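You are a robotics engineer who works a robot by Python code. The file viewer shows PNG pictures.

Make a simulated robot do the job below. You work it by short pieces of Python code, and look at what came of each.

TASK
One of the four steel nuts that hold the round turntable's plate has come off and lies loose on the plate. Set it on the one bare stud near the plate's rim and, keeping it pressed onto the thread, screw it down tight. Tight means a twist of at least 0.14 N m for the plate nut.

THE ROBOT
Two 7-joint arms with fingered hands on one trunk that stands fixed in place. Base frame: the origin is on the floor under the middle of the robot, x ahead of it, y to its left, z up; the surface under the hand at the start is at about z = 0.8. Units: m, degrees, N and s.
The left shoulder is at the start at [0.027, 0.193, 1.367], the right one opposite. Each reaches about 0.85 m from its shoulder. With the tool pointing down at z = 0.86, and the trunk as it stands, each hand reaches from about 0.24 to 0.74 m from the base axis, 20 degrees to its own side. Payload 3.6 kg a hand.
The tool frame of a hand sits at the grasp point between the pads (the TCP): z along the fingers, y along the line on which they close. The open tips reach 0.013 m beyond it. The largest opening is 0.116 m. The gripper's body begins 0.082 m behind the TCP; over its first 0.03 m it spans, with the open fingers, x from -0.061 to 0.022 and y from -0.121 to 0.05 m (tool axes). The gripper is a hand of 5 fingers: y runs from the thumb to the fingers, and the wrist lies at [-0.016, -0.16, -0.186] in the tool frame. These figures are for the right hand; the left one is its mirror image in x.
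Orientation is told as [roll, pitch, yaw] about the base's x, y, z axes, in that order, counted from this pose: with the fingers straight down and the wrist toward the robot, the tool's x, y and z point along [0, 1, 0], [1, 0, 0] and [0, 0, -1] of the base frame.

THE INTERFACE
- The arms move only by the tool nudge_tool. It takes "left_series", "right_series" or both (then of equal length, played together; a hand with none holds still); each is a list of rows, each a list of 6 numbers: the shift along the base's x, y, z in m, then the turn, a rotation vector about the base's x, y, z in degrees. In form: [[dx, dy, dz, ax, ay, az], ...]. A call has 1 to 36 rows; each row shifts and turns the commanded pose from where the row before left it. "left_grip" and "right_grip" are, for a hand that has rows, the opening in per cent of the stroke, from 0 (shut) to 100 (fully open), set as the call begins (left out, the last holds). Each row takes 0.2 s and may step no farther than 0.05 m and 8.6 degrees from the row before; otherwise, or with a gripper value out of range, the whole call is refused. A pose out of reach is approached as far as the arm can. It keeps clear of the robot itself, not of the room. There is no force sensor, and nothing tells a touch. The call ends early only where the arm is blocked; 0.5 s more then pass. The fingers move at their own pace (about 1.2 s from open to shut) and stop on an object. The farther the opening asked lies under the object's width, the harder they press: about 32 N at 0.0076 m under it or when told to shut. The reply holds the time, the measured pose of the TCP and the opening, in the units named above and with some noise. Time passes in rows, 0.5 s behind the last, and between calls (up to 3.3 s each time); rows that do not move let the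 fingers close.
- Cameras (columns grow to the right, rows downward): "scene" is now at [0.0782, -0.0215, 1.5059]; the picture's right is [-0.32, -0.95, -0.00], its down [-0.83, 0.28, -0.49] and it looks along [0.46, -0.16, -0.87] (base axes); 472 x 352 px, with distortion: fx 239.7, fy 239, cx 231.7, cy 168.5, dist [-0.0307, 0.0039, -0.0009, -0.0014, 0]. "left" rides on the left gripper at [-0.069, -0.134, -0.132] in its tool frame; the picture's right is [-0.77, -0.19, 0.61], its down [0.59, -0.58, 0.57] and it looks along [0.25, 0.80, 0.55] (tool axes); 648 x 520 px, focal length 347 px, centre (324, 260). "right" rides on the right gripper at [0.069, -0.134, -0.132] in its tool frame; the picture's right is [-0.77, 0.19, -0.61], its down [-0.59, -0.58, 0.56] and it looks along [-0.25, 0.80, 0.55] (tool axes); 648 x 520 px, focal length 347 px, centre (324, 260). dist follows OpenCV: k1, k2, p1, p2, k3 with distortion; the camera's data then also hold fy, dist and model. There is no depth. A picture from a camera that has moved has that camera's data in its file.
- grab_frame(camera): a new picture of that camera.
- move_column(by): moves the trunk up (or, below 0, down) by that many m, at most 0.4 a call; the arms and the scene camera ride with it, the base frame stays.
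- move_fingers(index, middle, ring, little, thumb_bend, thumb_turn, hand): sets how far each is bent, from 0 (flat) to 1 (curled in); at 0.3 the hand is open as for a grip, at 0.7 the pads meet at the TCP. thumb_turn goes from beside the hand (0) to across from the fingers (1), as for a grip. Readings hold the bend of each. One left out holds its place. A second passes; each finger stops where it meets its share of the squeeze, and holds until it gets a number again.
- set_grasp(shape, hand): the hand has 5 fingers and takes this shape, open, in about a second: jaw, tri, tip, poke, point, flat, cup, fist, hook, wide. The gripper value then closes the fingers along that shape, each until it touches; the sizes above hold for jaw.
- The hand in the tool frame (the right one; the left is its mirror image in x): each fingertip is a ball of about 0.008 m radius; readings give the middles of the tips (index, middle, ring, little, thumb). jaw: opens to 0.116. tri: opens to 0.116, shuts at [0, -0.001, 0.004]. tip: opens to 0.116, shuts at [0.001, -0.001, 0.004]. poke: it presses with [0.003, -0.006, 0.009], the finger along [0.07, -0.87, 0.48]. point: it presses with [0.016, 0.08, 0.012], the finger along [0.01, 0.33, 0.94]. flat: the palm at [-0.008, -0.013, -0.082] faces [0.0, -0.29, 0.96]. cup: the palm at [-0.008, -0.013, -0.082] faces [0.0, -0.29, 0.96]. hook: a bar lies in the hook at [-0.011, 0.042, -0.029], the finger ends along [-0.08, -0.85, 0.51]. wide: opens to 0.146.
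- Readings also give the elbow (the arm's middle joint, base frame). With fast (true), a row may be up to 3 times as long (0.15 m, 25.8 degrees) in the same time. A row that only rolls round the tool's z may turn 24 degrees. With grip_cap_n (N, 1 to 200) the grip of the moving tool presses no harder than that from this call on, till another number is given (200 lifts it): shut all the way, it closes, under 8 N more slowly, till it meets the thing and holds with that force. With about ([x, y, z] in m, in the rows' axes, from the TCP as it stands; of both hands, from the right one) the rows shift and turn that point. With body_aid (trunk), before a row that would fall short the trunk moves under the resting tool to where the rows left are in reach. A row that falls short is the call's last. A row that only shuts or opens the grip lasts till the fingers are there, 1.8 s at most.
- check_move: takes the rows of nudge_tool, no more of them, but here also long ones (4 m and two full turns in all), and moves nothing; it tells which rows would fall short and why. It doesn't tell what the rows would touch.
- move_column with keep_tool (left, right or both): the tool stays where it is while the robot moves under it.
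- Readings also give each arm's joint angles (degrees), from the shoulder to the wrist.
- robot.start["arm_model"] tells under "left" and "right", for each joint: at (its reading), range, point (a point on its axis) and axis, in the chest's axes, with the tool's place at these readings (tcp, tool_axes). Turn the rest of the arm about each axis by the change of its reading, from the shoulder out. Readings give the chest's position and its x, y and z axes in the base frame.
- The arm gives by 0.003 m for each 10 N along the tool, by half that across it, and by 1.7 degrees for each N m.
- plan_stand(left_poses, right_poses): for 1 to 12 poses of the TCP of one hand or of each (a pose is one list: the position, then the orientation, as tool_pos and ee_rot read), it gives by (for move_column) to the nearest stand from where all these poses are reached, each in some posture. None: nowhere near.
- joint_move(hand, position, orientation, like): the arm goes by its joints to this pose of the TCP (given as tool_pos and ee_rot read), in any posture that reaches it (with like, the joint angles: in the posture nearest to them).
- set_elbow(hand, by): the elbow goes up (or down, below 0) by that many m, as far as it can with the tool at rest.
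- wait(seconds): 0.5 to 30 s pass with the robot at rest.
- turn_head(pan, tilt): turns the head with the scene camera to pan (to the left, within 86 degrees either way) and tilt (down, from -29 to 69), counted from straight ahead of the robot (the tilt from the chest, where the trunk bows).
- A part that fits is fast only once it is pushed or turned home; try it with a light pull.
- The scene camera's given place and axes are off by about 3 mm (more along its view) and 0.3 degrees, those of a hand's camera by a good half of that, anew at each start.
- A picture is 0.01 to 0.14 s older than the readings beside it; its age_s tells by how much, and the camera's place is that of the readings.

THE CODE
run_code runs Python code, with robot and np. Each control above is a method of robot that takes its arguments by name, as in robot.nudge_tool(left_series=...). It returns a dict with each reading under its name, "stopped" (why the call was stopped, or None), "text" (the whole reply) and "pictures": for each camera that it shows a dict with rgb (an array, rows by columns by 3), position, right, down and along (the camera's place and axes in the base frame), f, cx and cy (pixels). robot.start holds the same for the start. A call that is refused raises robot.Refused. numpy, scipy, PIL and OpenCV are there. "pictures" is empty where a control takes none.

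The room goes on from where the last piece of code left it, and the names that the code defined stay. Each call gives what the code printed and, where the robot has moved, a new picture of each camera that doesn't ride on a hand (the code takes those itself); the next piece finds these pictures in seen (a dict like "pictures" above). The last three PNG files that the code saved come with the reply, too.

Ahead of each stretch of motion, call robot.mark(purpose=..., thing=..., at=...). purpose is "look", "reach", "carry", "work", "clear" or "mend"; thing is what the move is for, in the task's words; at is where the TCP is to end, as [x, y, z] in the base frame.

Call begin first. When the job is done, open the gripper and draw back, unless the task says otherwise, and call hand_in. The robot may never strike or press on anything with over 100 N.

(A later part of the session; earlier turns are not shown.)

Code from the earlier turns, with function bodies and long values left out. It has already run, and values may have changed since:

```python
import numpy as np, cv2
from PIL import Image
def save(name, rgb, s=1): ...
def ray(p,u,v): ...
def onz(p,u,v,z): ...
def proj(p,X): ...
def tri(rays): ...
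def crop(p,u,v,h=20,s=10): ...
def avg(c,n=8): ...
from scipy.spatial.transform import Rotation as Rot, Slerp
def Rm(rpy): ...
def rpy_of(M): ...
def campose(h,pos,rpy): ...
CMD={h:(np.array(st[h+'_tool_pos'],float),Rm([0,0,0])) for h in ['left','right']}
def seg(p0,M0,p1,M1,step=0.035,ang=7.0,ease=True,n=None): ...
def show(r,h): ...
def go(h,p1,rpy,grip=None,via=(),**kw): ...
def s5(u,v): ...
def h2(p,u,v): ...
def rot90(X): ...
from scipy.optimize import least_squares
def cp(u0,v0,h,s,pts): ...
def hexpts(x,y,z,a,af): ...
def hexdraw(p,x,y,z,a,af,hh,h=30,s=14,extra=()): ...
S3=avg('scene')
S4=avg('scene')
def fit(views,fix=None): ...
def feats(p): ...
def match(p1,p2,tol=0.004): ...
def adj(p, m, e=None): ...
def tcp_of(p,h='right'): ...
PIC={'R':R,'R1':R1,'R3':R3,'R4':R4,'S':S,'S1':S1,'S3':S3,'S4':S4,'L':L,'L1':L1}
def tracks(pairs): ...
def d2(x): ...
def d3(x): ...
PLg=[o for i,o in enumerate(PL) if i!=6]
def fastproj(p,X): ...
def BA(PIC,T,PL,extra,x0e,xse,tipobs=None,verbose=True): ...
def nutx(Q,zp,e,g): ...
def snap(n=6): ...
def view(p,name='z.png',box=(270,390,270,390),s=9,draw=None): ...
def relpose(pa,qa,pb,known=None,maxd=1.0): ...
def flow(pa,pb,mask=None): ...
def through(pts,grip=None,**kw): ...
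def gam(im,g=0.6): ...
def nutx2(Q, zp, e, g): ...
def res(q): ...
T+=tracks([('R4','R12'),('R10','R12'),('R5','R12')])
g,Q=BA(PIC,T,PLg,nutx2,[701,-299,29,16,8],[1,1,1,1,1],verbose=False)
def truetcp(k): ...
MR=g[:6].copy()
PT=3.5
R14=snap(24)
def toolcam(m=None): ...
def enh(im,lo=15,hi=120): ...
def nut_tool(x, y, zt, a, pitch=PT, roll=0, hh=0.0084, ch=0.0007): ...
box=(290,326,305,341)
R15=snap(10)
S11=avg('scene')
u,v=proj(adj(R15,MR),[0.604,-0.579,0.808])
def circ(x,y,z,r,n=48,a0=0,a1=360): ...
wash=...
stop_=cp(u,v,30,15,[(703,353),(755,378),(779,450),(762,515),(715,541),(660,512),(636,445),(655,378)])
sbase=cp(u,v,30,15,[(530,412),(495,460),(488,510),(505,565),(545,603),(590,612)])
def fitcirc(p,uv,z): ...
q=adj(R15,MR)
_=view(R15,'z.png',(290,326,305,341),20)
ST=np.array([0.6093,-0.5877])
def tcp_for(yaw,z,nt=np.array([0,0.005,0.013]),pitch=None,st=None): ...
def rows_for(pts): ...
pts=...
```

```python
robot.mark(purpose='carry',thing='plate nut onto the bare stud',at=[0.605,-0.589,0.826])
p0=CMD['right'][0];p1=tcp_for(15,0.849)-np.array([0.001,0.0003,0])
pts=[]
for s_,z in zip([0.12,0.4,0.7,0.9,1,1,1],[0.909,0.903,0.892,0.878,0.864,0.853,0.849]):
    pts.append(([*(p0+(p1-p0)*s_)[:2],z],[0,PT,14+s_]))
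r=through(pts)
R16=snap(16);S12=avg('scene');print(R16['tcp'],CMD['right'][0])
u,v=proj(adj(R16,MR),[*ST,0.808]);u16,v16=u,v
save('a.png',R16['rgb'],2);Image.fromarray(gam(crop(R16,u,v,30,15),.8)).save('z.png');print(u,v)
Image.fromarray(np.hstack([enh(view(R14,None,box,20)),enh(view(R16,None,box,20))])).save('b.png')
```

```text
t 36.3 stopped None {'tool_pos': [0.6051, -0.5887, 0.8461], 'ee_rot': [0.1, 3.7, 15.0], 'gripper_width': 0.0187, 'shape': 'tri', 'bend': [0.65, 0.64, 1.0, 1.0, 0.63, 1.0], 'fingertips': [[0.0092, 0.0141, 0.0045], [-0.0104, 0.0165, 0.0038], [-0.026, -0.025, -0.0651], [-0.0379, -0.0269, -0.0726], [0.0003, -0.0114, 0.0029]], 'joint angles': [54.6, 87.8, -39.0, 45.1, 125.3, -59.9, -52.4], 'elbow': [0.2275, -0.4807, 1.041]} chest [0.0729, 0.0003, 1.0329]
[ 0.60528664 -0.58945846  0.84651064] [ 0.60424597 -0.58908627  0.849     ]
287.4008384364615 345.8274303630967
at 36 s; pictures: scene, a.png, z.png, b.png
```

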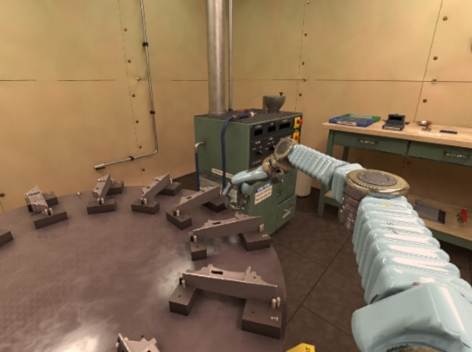

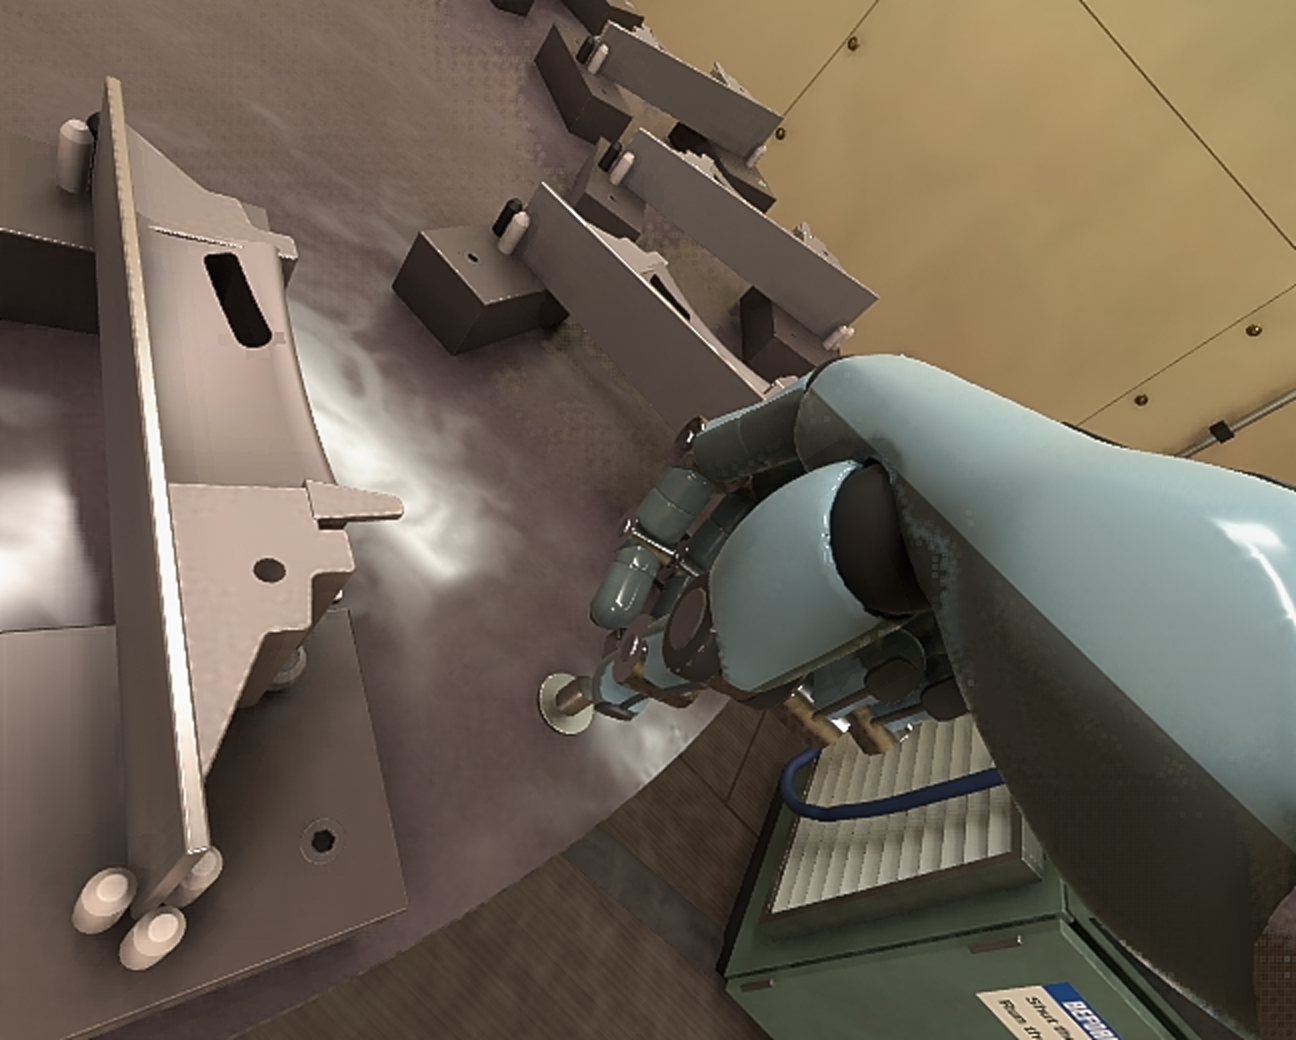

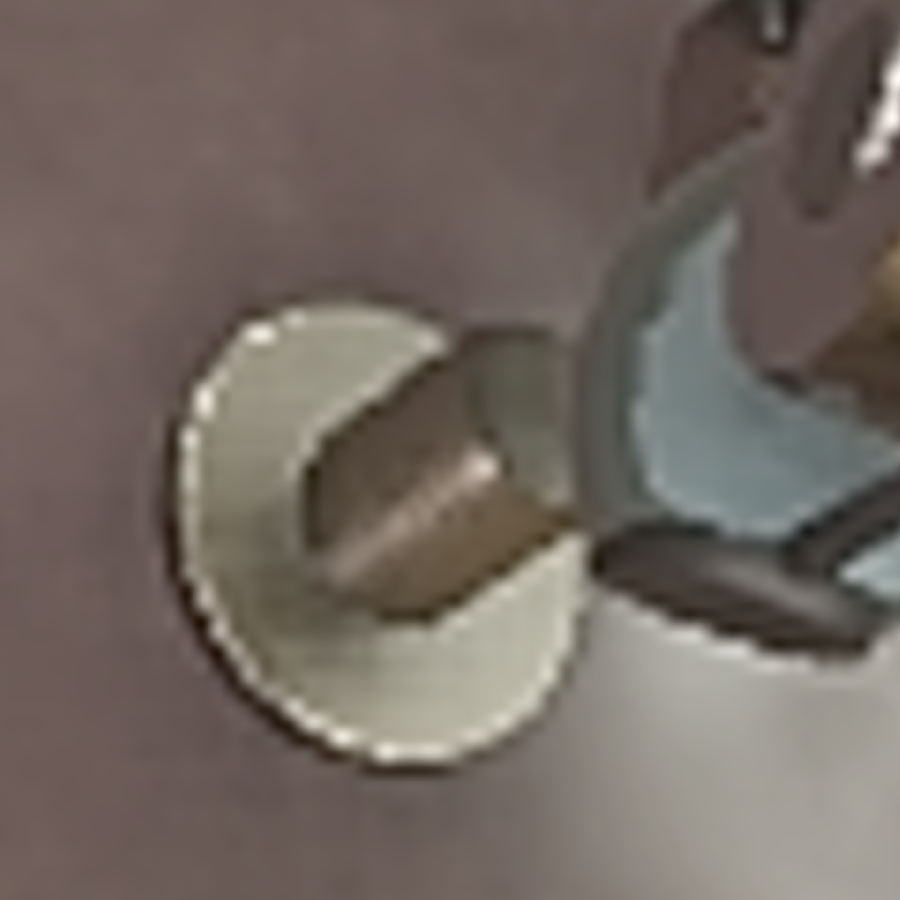

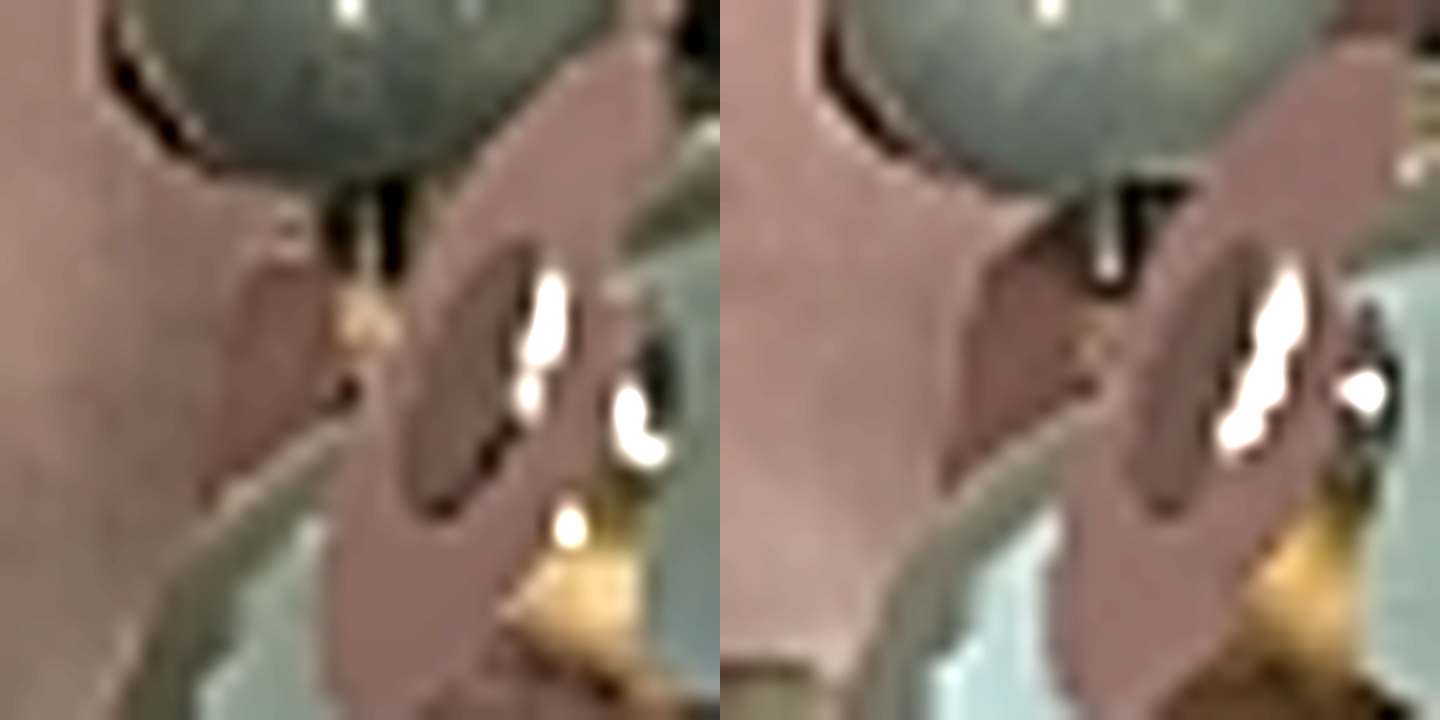

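```python
PIC['R15']=R15;PIC['R16']=R16
T+=tracks([('R15','R16'),('R1','R15'),('R10','R15'),('R12','R15'),('R12','R16')])
def subpix(k,pt):
    gr=cv2.cvtColor(PIC[k]['rgb'],cv2.COLOR_RGB2GRAY);return pt
PLg[1].update({'R15':d2((386,460)),'R16':d2((393,287))});PLg[0].update({'R15':d2((442,520)),'R16':d2((452,354))})
PLg[5].update({'R15':d2((406,42))})
PLg.append({'R15':d2((514,170)),'R16':d2((535,60))});PLg.append({'R15':d2((703,800)),'R1':d2((962,922))})
for o in [PLg[0],PLg[1],PLg[5],PLg[-2],PLg[-1]]:
    X,e=tri([ray(adj(PIC[k],MR),*v_) for k,v_ in o.items()]);print(list(o),X.round(4),np.round(e,4))
wash16=cp(u16,v16,30,15,[(340,303),(420,322),(260,322),(205,385),(180,480),(192,580),(245,675),(320,740),(410,765),(500,742),(562,670),(588,580)])
stop16=cp(u16,v16,30,15,[(480,340),(468,390),(480,440),(510,480),(555,508),(520,330)])
sbase16=cp(u16,v16,30,15,[(318,448),(303,500),(315,550),(350,595),(410,622)])
def circres(p,uv,x,y,z,r):
    X=np.array([onz(p,*a,z)[:2] for a in uv]);return (np.hypot(X[:,0]-x,X[:,1]-y)-r)/0.00025
def ext(Q,zp,e,g):
    x,y,tw,hs,dw,dt,db=e[5:]/1000
    o=[nutx2(Q,zp,e[:5],g),[(tw-0.0018)/0.0004]]
    for k,w,t,b in [('R15',wash,stop_,sbase),('R16',wash16,stop16,sbase16)]:
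        o+=[circres(Q[k],w,x,y,zp+tw,dw/2),circres(Q[k],t,x,y,zp+hs,dt/2),circres(Q[k],b,x,y,zp+tw,db/2)]
    return np.concatenate(o)
g,Q=BA(PIC,T,PLg,ext,[701,-299,29,16,8,609,-588,2,15,21,8.2,10],np.ones(12))
for k in ['R6','R12','R15','R16']:print(k,*truetcp(k))
```

```text
R15 R16 179; R1 R15 36; R10 R15 43; R12 R15 46; R12 R16 34; ['R1', 'R4', 'R15', 'R16'] [ 0.6928 -0.4596  0.7997] [0.0002 0.0005 0.0006 0.0009]
['R1', 'R4', 'R15', 'R16'] [ 0.6952 -0.4219  0.7989] [0.0001 0.0002 0.0006 0.0006]
['R1', 'R4', 'R15'] [ 0.859  -0.2429  0.8736] [0.0119 0.0134 0.0032]
['R15', 'R16'] [ 1.0087 -0.261   0.7974] [0.0005 0.0005]
['R15', 'R1'] [ 0.6842 -0.6355  0.8002] [0. 0.]
R [-0.7  -0.85 -0.28 -0.24 -0.1   0.27] [0.73 0.75 0.89 0.07 0.07 0.07]
S [-1.44 -1.41 -6.64 -0.06  0.05  0.14] [1.18 1.04 1.23 0.09 0.1  0.1 ]
L [-0.51 -0.35  1.39 -0.15  0.03 -0.03] [0.88 0.86 1.07 0.09 0.09 0.1 ]
R [-0.16 -0.64 -0.08  0.11  0.01 -0.04]
R1 [ 0.35  0.17  0.17  0.07  0.02 -0.02]
R3 [ 0.3  -0.06 -0.01 -0.05  0.07 -0.05]
R4 [ 0.14  0.02 -0.59 -0.1  -0.01  0.04]
S [ 0.01 -0.04 -0.06 -0.05  0.01  0.  ]
S1 [-0.13 -0.13  0.   -0.02  0.01 -0.02]
S3 [-0.19  0.01 -0.24  0.02 -0.04 -0.  ]
S4 [ 0.34  0.26  0.52  0.05  0.02 -0.  ]
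L [-0.05  0.36  1.08 -0.05  0.1  -0.02]
L1 [-0.01 -0.38 -1.07  0.01 -0.04  0.07]
R5 [ 0.63 -0.54  0.87  0.03 -0.02 -0.06]
R6 [ 0.23 -0.18 -0.2   0.01 -0.01  0.07]
R10 [-0.55  0.54 -0.31 -0.04  0.08 -0.09]
R12 [-0.65  0.47 -0.9   0.04 -0.02  0.01]
R15 [ 0.03 -0.5   0.13  0.03  0.02  0.02]
R16 [-0.27  0.64  0.7   0.03 -0.03 -0.03]
plate 799.9 0.64 extra [ 701.88 -298.24   29.48   15.81    7.66  609.61 -588.18    1.7    14.91   21.04    8.21    8.95] [0.88 0.8  1.05 0.3  0.45 0.95 0.91 0.38 0.4  0.12 0.15 0.18] med res px 0.12923152498556145
R6 [ 0.7007 -0.2981  0.8127] [ 0.27 -0.32 -1.15]
R12 [ 0.6852 -0.299   0.8149] [-0.02  0.09  6.85]
R15 [ 0.6163 -0.5457  0.9082] [ 0.25  3.33 14.01]
R16 [ 0.605  -0.5888  0.8472] [ 0.03  3.84 14.99]
at 36 s; pictures: none, as the robot has not moved
```

```python
del PLg[5]['R15']
MR=g[:6].copy();ZP=g[18+6*len(PIC)]/1000;ST=np.array([0.6096,-0.5882])
# map of 3D points for locating the hand camera
MAP=[]
def addmap(pa,pb,tol=0.002):
    k1,d1=feats(pa);k2,d2_=feats(pb);n=0
    for m,n_ in cv2.BFMatcher().knnMatch(d1,d2_,k=2):
        if m.distance<0.8*n_.distance:
            a,b=k1[m.queryIdx],k2[m.trainIdx]
            if np.linalg.norm(a-b)<3: continue
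            ra,rb=ray(pa,*a),ray(pb,*b);X,e=tri([ra,rb]);dd=(X-pa['position'])@pa['along']
            if 0.08<dd<4 and e[0]/dd<tol: MAP.append((X,d1[m.queryIdx]));MAP.append((X,d2_[m.trainIdx]));n+=1
    return n
print(addmap(Q['R15'],Q['R16']))
def locate(p,verbose=True):
    k,d=feats(p);q0=adj(p,MR);XX=np.array([m[0] for m in MAP]);DD=np.array([m[1] for m in MAP])
    zz=(XX-q0['position'])@q0['along'];uv=proj(q0,XX);A=[];B=[]
    for i in np.where(zz>0.05)[0]:
        near=np.where(np.linalg.norm(k-uv[i],axis=1)<9)[0]
        if len(near):
            ds=np.linalg.norm(d[near]-DD[i],axis=1);j=ds.argmin()
            if ds[j]<230:A.append(XX[i]);B.append(k[near[j]])
    A=np.array(A);B=np.array(B)
    def f(e): return np.r_[(proj(adj(p,MR,e),A)-B).ravel()/0.35 if len(A) else [],e/[.8,.8,.8,.15,.15,.15]]
    s=least_squares(f,np.zeros(6),loss='soft_l1');s=least_squares(f,s.x,loss='cauchy',f_scale=1.5)
    e=s.x;M=Rot.from_rotvec(e[3:],degrees=True).as_matrix()@tcp_of(p)[1];t=p['tcp']+e[:3]/1000
    if verbose:print('true',t.round(4),rpy_of(M).round(2),'corr',e.round(2),'n',len(A),'med',np.median(np.abs(s.fun[:-6])*.35).round(2) if len(A) else None)
    return t,M,adj(p,MR,e)
locate(R16)
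p0=CMD['right'][0].copy()
r=through([([p0[0],p0[1],z],[0,PT,15]) for z in [0.846,0.840,0.835,0.8315,0.8295,0.828,0.8268]])
R17=snap(10);t,M,q=locate(R17);print(CMD['right'][0])
def studdraw(q): return [(proj(q,circ(*ST,ZP+0.0017,0.0105)),(0,255,0)),(proj(q,circ(*ST,ZP+0.0149,0.0041)),(255,0,0))]
a=gam(view(R17,None,(270,350,290,370),9),.7);b=gam(view(R17,None,(270,350,290,370),9,studdraw(q)),.7)
Image.fromarray(np.hstack([a,b])).save('z.png')
```

```text
149
true [ 0.605  -0.5888  0.8472] [ 0.03  3.84 14.99] corr [-0.28  0.63  0.71  0.03 -0.03 -0.03] n 283 med 0.05
t 37.9 stopped None {'tool_pos': [0.6038, -0.588, 0.8269], 'ee_rot': [0.0, 3.6, 15.0], 'gripper_width': 0.0187, 'shape': 'tri', 'bend': [0.66, 0.64, 1.0, 1.0, 0.63, 1.0], 'fingertips': [[0.0092, 0.0141, 0.0045], [-0.0104, 0.0165, 0.0038], [-0.026, -0.025, -0.0651], [-0.0379, -0.0269, -0.0726], [0.0003, -0.0114, 0.0029]], 'joint angles': [51.7, 86.8, -38.0, 45.6, 126.2, -57.8, -53.6], 'elbow': [0.2255, -0.48, 1.0324]} chest [0.0724, 0.0005, 1.033]
true [ 0.6043 -0.588   0.8274] [-0.01  3.69 14.9 ] corr [-0.46  0.46 -1.27  0.   -0.04 -0.01] n 181 med 0.49
[ 0.60424597 -0.58908627  0.8268    ]
at 38 s; pictures: scene, z.png
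```

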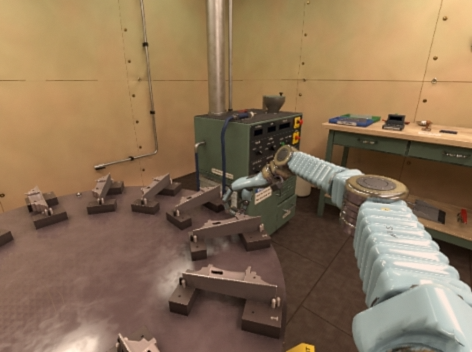

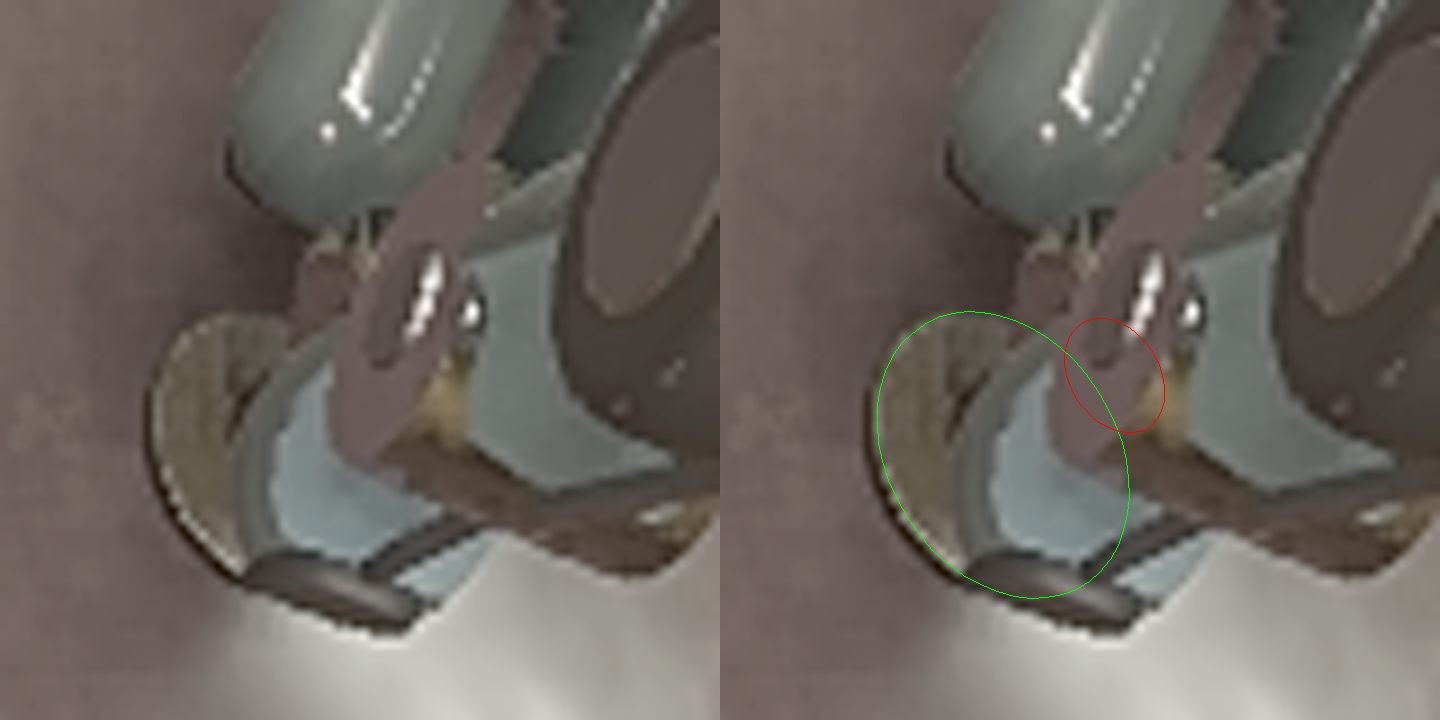

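```python
def lk(pa,pb,pts,win=11):
    ga=cv2.cvtColor(gam(pa['rgb']),cv2.COLOR_RGB2GRAY);gb=cv2.cvtColor(gam(pb['rgb']),cv2.COLOR_RGB2GRAY)
    k=np.float32(pts).reshape(-1,1,2);n,_,_=cv2.calcOpticalFlowPyrLK(ga,gb,k,None,winSize=(win,win),maxLevel=1);return (n-k)[:,0].round(2)
FP=[(297,309),(300,354),(313,326),(304,319)]
print('index,thumb nail,thumb joint,nut',lk(R16,R17,FP).tolist())
p0=CMD['right'][0].copy()
r=through([(p0+[0.0005,-0.0005,-0.002],[0,PT,15])])
R18=snap(10);t,M,q=locate(R18);print(CMD['right'][0])
print(lk(R17,R18,FP+[(288,335),(295,326)]).tolist())
bx=(280,326,300,346)
Image.fromarray(np.hstack([enh(view(p,None,bx,10)) for p in (R16,R17,R18)])).save('z.png')
```

```text
index,thumb nail,thumb joint,nut [[-6.670000076293945, -0.3799999952316284], [-17.670000076293945, 2.440000057220459], [0.09000000357627869, 0.009999999776482582], [-23.540000915527344, 6.21999979019165]]
t 38.6 stopped None {'tool_pos': [0.6045, -0.5883, 0.8234], 'ee_rot': [0.0, 3.6, 15.0], 'gripper_width': 0.0187, 'shape': 'tri', 'bend': [0.66, 0.64, 1.0, 1.0, 0.63, 1.0], 'fingertips': [[0.0092, 0.0141, 0.0045], [-0.0104, 0.0165, 0.0038], [-0.026, -0.025, -0.0651], [-0.0379, -0.0269, -0.0726], [0.0003, -0.0114, 0.0029]], 'joint angles': [51.4, 86.4, -37.8, 45.2, 126.4, -57.6, -54.1], 'elbow': [0.2248, -0.4828, 1.0301]} chest [0.0727, 0.0003, 1.0329]
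true [ 0.6041 -0.5892  0.8235] [-0.    3.65 14.9 ] corr [ 0.7   0.52 -1.25  0.01  0.07 -0.07] n 169 med 0.45
[ 0.60474597 -0.58958627  0.8248    ]
[[-0.5099999904632568, -0.6600000262260437], [-0.14000000059604645, -0.05999999865889549], [0.009999999776482582, -0.009999999776482582], [-0.15000000596046448, -0.33000001311302185], [2.380000114440918, -3.630000114440918], [0.44999998807907104, -2.1700000762939453]]
at 39 s; pictures: scene, z.png
```

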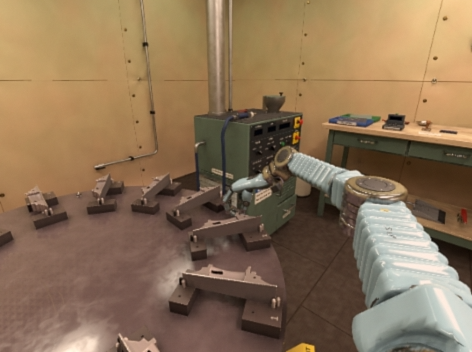

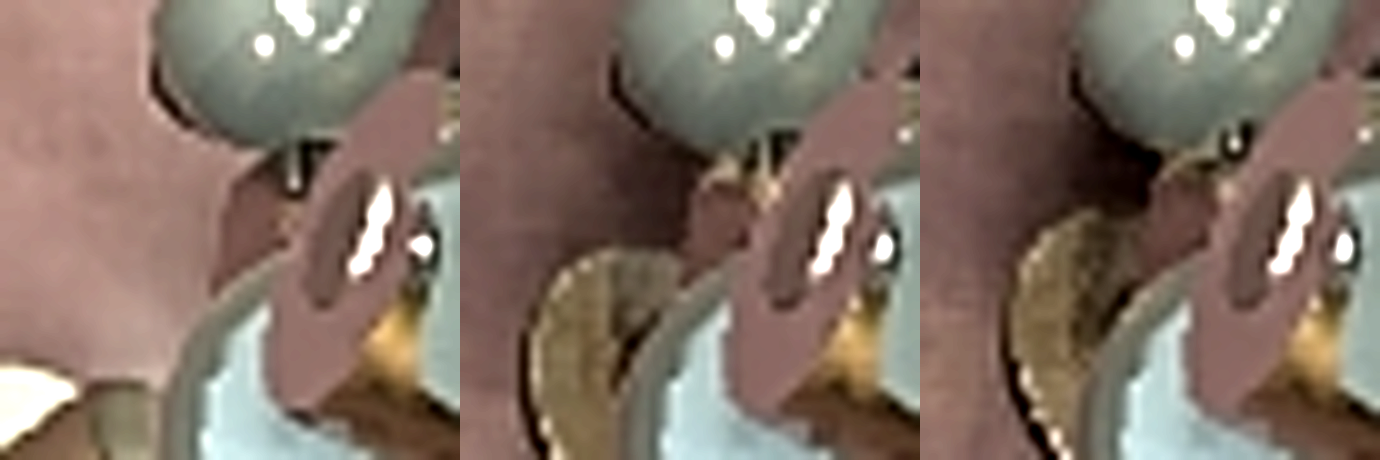

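```python
robot.mark(purpose='work',thing='plate nut: press onto the thread',at=[0.605,-0.589,0.822])
p0=CMD['right'][0].copy()
r=through([(p0+[0.0002,0.0001,-0.0015],[0,PT,15]),(p0+[0.0003,0.0002,-0.003],[0,PT,15])])
R19=snap(10);t,M,q=locate(R19);print(CMD['right'][0])
print(lk(R18,R19,FP+[(290,333)]).tolist())
Image.fromarray(np.hstack([enh(view(p,None,bx,10)) for p in (R17,R18,R19)])).save('z.png')
```

```text
t 39.4 stopped None {'tool_pos': [0.6051, -0.5891, 0.8206], 'ee_rot': [0.0, 3.6, 15.0], 'gripper_width': 0.0187, 'shape': 'tri', 'bend': [0.66, 0.64, 1.0, 1.0, 0.63, 1.0], 'fingertips': [[0.0092, 0.0141, 0.0045], [-0.0104, 0.0165, 0.0038], [-0.026, -0.025, -0.0651], [-0.0379, -0.0269, -0.0726], [0.0003, -0.0114, 0.0029]], 'joint angles': [51.3, 86.1, -37.8, 45.0, 126.3, -57.4, -54.3], 'elbow': [0.2267, -0.4794, 1.0286]} chest [0.0725, 0.0004, 1.0329]
true [ 0.6049 -0.5889  0.8208] [-0.01  3.63 14.88] corr [-0.18 -0.79  1.42  0.06 -0.   -0.09] n 171 med 0.59
[ 0.60504597 -0.58938627  0.8218    ]
[[-0.6299999952316284, -0.8700000047683716], [-0.2800000011920929, 0.10999999940395355], [-0.09000000357627869, 0.09000000357627869], [-0.11999999731779099, -0.33000001311302185], [1.9900000095367432, -2.180000066757202]]
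at 39 s; pictures: scene, z.png
```

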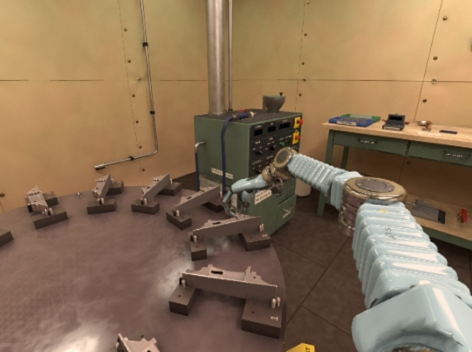

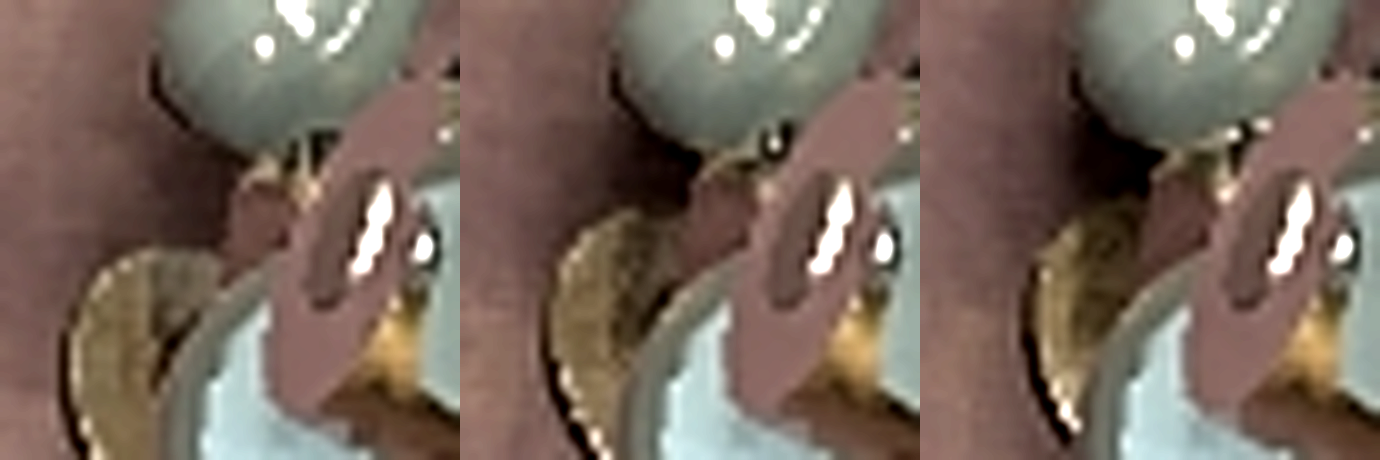

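```python
p0=CMD['right'][0].copy()
r=through([(p0+[0,0,-0.0015],[0,PT,15]),(p0+[0,0,-0.003],[0,PT,15])])
R20=snap(10);t,M,q=locate(R20);print(CMD['right'][0])
print(lk(R19,R20,FP+[(291,331)]).tolist())
Image.fromarray(np.hstack([enh(view(p,None,bx,10)) for p in (R18,R19,R20)])).save('z.png')
```

```text
t 40.0 stopped None {'tool_pos': [0.6057, -0.5884, 0.8184], 'ee_rot': [-0.1, 3.6, 14.9], 'gripper_width': 0.0187, 'shape': 'tri', 'bend': [0.66, 0.65, 1.0, 1.0, 0.63, 1.0], 'fingertips': [[0.0092, 0.0141, 0.0045], [-0.0104, 0.0165, 0.0038], [-0.026, -0.025, -0.0651], [-0.0379, -0.0269, -0.0726], [0.0003, -0.0114, 0.0029]], 'joint angles': [51.1, 85.9, -37.6, 45.1, 126.3, -57.1, -54.5], 'elbow': [0.2275, -0.4834, 1.0263]} chest [0.0717, 0.0004, 1.0331]
true [ 0.6048 -0.5886  0.8195] [-0.09  3.53 14.85] corr [0.24 0.62 0.39 0.13 0.01 0.08] n 174 med 0.57
[ 0.60504597 -0.58938627  0.8188    ]
[[0.30000001192092896, 0.5600000023841858], [0.41999998688697815, 1.1799999475479126], [-0.27000001072883606, 0.4000000059604645], [0.30000001192092896, 0.5099999904632568], [1.1799999475479126, 0.3799999952316284]]
at 40 s; pictures: scene, z.png
```

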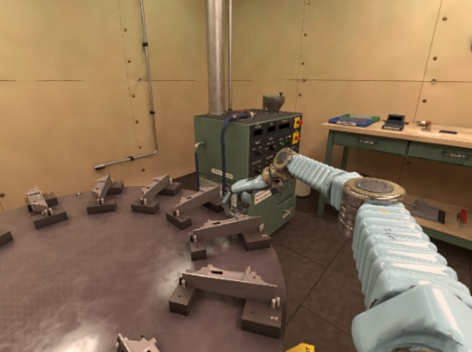

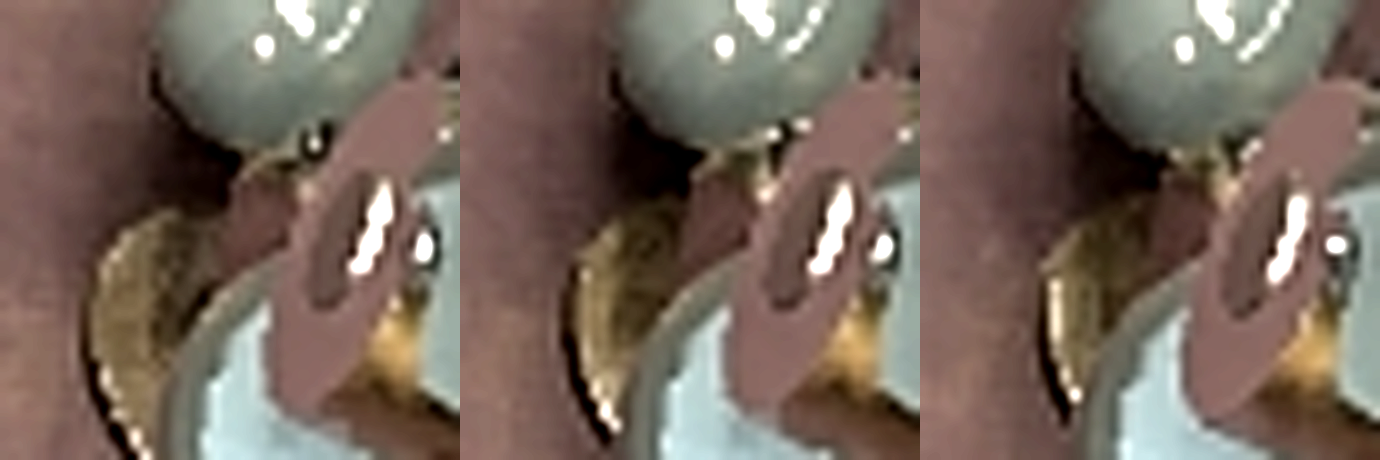

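```python
NT=np.array([-0.0008,0.0055,0.0129]);OFF=np.array([0.0002,-0.0007,0])
def arc(y0,y1,z0,z1,nt=None,off0=None,off1=None,mx=8.2,ease=(True,True),pitch=None):
    nt=NT if nt is None else nt;off0=OFF if off0 is None else off0;off1=off0 if off1 is None else off1
    pitch=PT if pitch is None else pitch
    D=abs(y1-y0);n=1
    while True:
        w=np.ones(n)
        if n>2:
            if ease[0]:w[0]=0.45
            if ease[1]:w[-1]=0.45
        if D*w.max()/w.sum()<=mx:break
        n+=1
    s=np.cumsum(w)/w.sum()
    return [(tcp_for(y0+(y1-y0)*a,z0+(z1-z0)*a,nt,pitch)+off0+(off1-off0)*a,[0,pitch,y0+(y1-y0)*a]) for a in s]
robot.mark(purpose='work',thing='plate nut: screw it down, pressed onto the thread',at=[float(x) for x in tcp_for(-105,0.818,NT)])
r=through(arc(15,-45,0.8183,0.8177),grip=0,grip_cap_n=12)
R21=snap(8);t,M,q=locate(R21);print(CMD['right'][0],'nut by model',(t+M@NT).round(4))
save('a.png',R21['rgb'],2)
def nutview(p,q,bx=(275,345,295,365),s=10):
    return np.hstack([gam(view(p,None,bx,s),.6),gam(view(p,None,bx,s,studdraw(q)),.6)])
Image.fromarray(nutview(R21,q)).save('z.png')
```

```text
t 42.1 stopped None {'tool_pos': [0.6076, -0.5853, 0.8195], 'ee_rot': [0.1, 3.2, -44.9], 'gripper_width': 0.0079, 'shape': 'tri', 'bend': [0.67, 0.64, 1.0, 1.0, 0.7, 1.0], 'fingertips': [[0.0087, 0.0126, 0.0044], [-0.0106, 0.0163, 0.0045], [-0.026, -0.025, -0.0651], [-0.0379, -0.0269, -0.0726], [0.0004, -0.0107, 0.0038]], 'joint angles': [56.1, 94.6, -51.8, 83.7, 57.2, -54.2, 67.1], 'elbow': [0.2062, -0.488, 1.0632]} chest [0.0731, -0.0, 1.0333]
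true [ 0.6079 -0.5847  0.8212] [ -1.02   3.83 -44.51] corr [ 0.63  0.38  1.7  -0.45  1.03  0.48] n 16 med 0.21
[ 0.60704072 -0.58500935  0.8177    ] nut by model [ 0.6105 -0.5887  0.808 ]
at 42 s; pictures: scene, a.png, z.png
```

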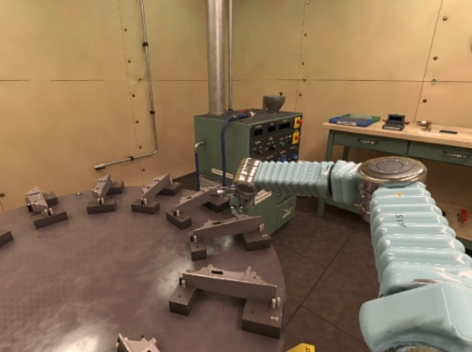

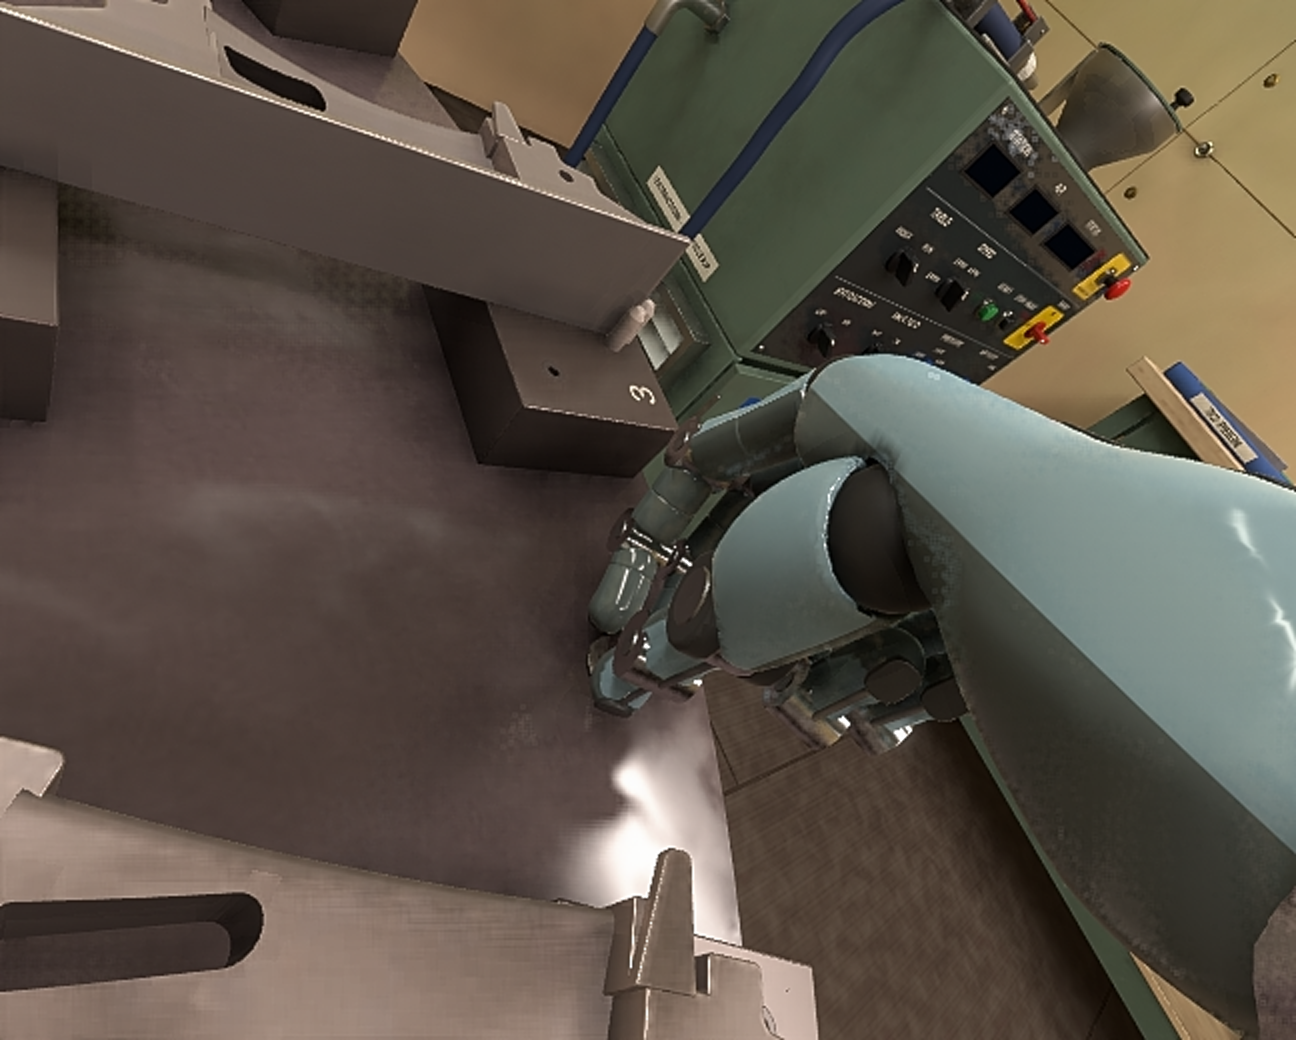

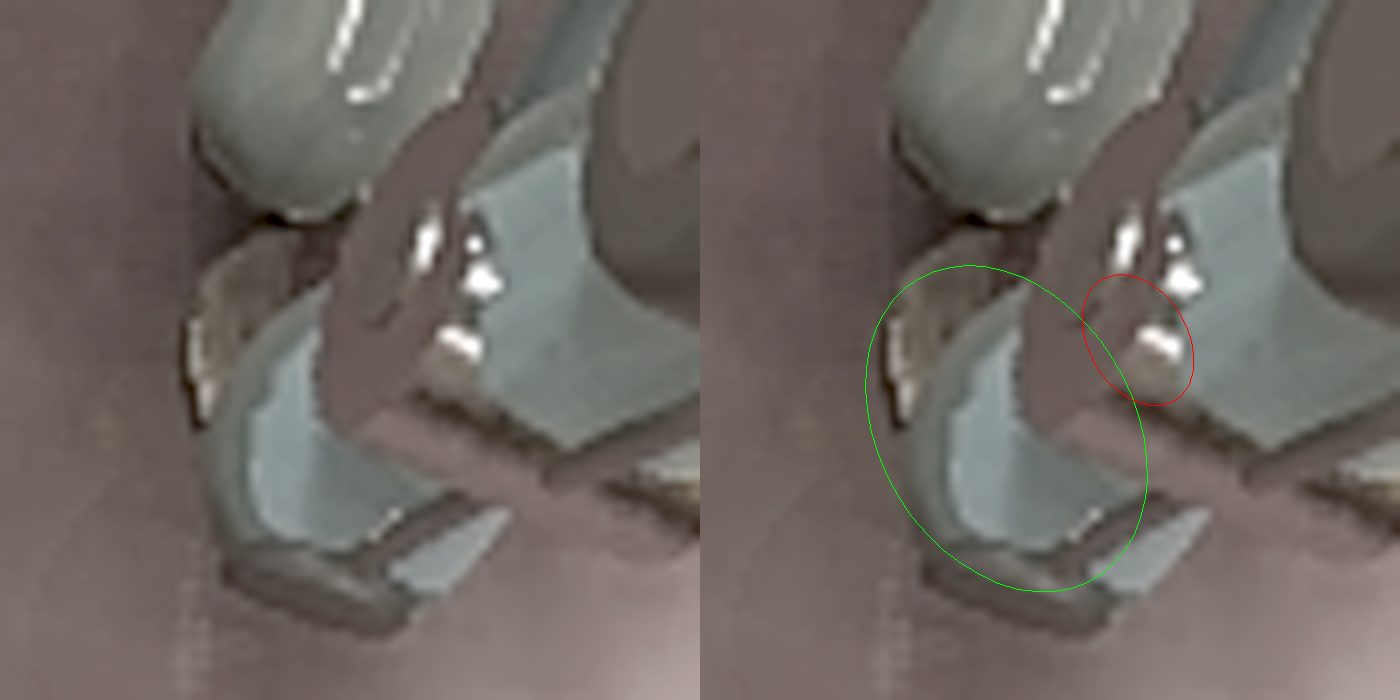

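```python
r=through(arc(-45,-105,0.8177,0.8173))
R22=snap(8);print(R22['tcp'],CMD['right'][0]);q=adj(R22,MR)
save('a.png',R22['rgb'],2);Image.fromarray(nutview(R22,q)).save('z.png')
save('b.png',avg('scene')['rgb'][90:330,120:440],4)
```

```text
t 44.5 stopped None {'tool_pos': [0.6123, -0.5866, 0.8172], 'ee_rot': [0.4, 3.2, -105.0], 'gripper_width': 0.008, 'shape': 'tri', 'bend': [0.66, 0.64, 1.0, 1.0, 0.7, 1.0], 'fingertips': [[0.0104, 0.0135, 0.004], [-0.0106, 0.0163, 0.0045], [-0.026, -0.025, -0.0651], [-0.0379, -0.0269, -0.0726], [0.0011, -0.0092, 0.0028]], 'joint angles': [78.6, 63.0, -55.9, 44.3, 39.6, -98.0, 99.5], 'elbow': [0.3483, -0.3938, 1.021]} chest [0.0708, -0.0001, 1.037]
[ 0.6113531  -0.58512874  0.81773823] [ 0.61178976 -0.58456506  0.8173    ]
at 44 s; pictures: scene, a.png, z.png, b.png
```

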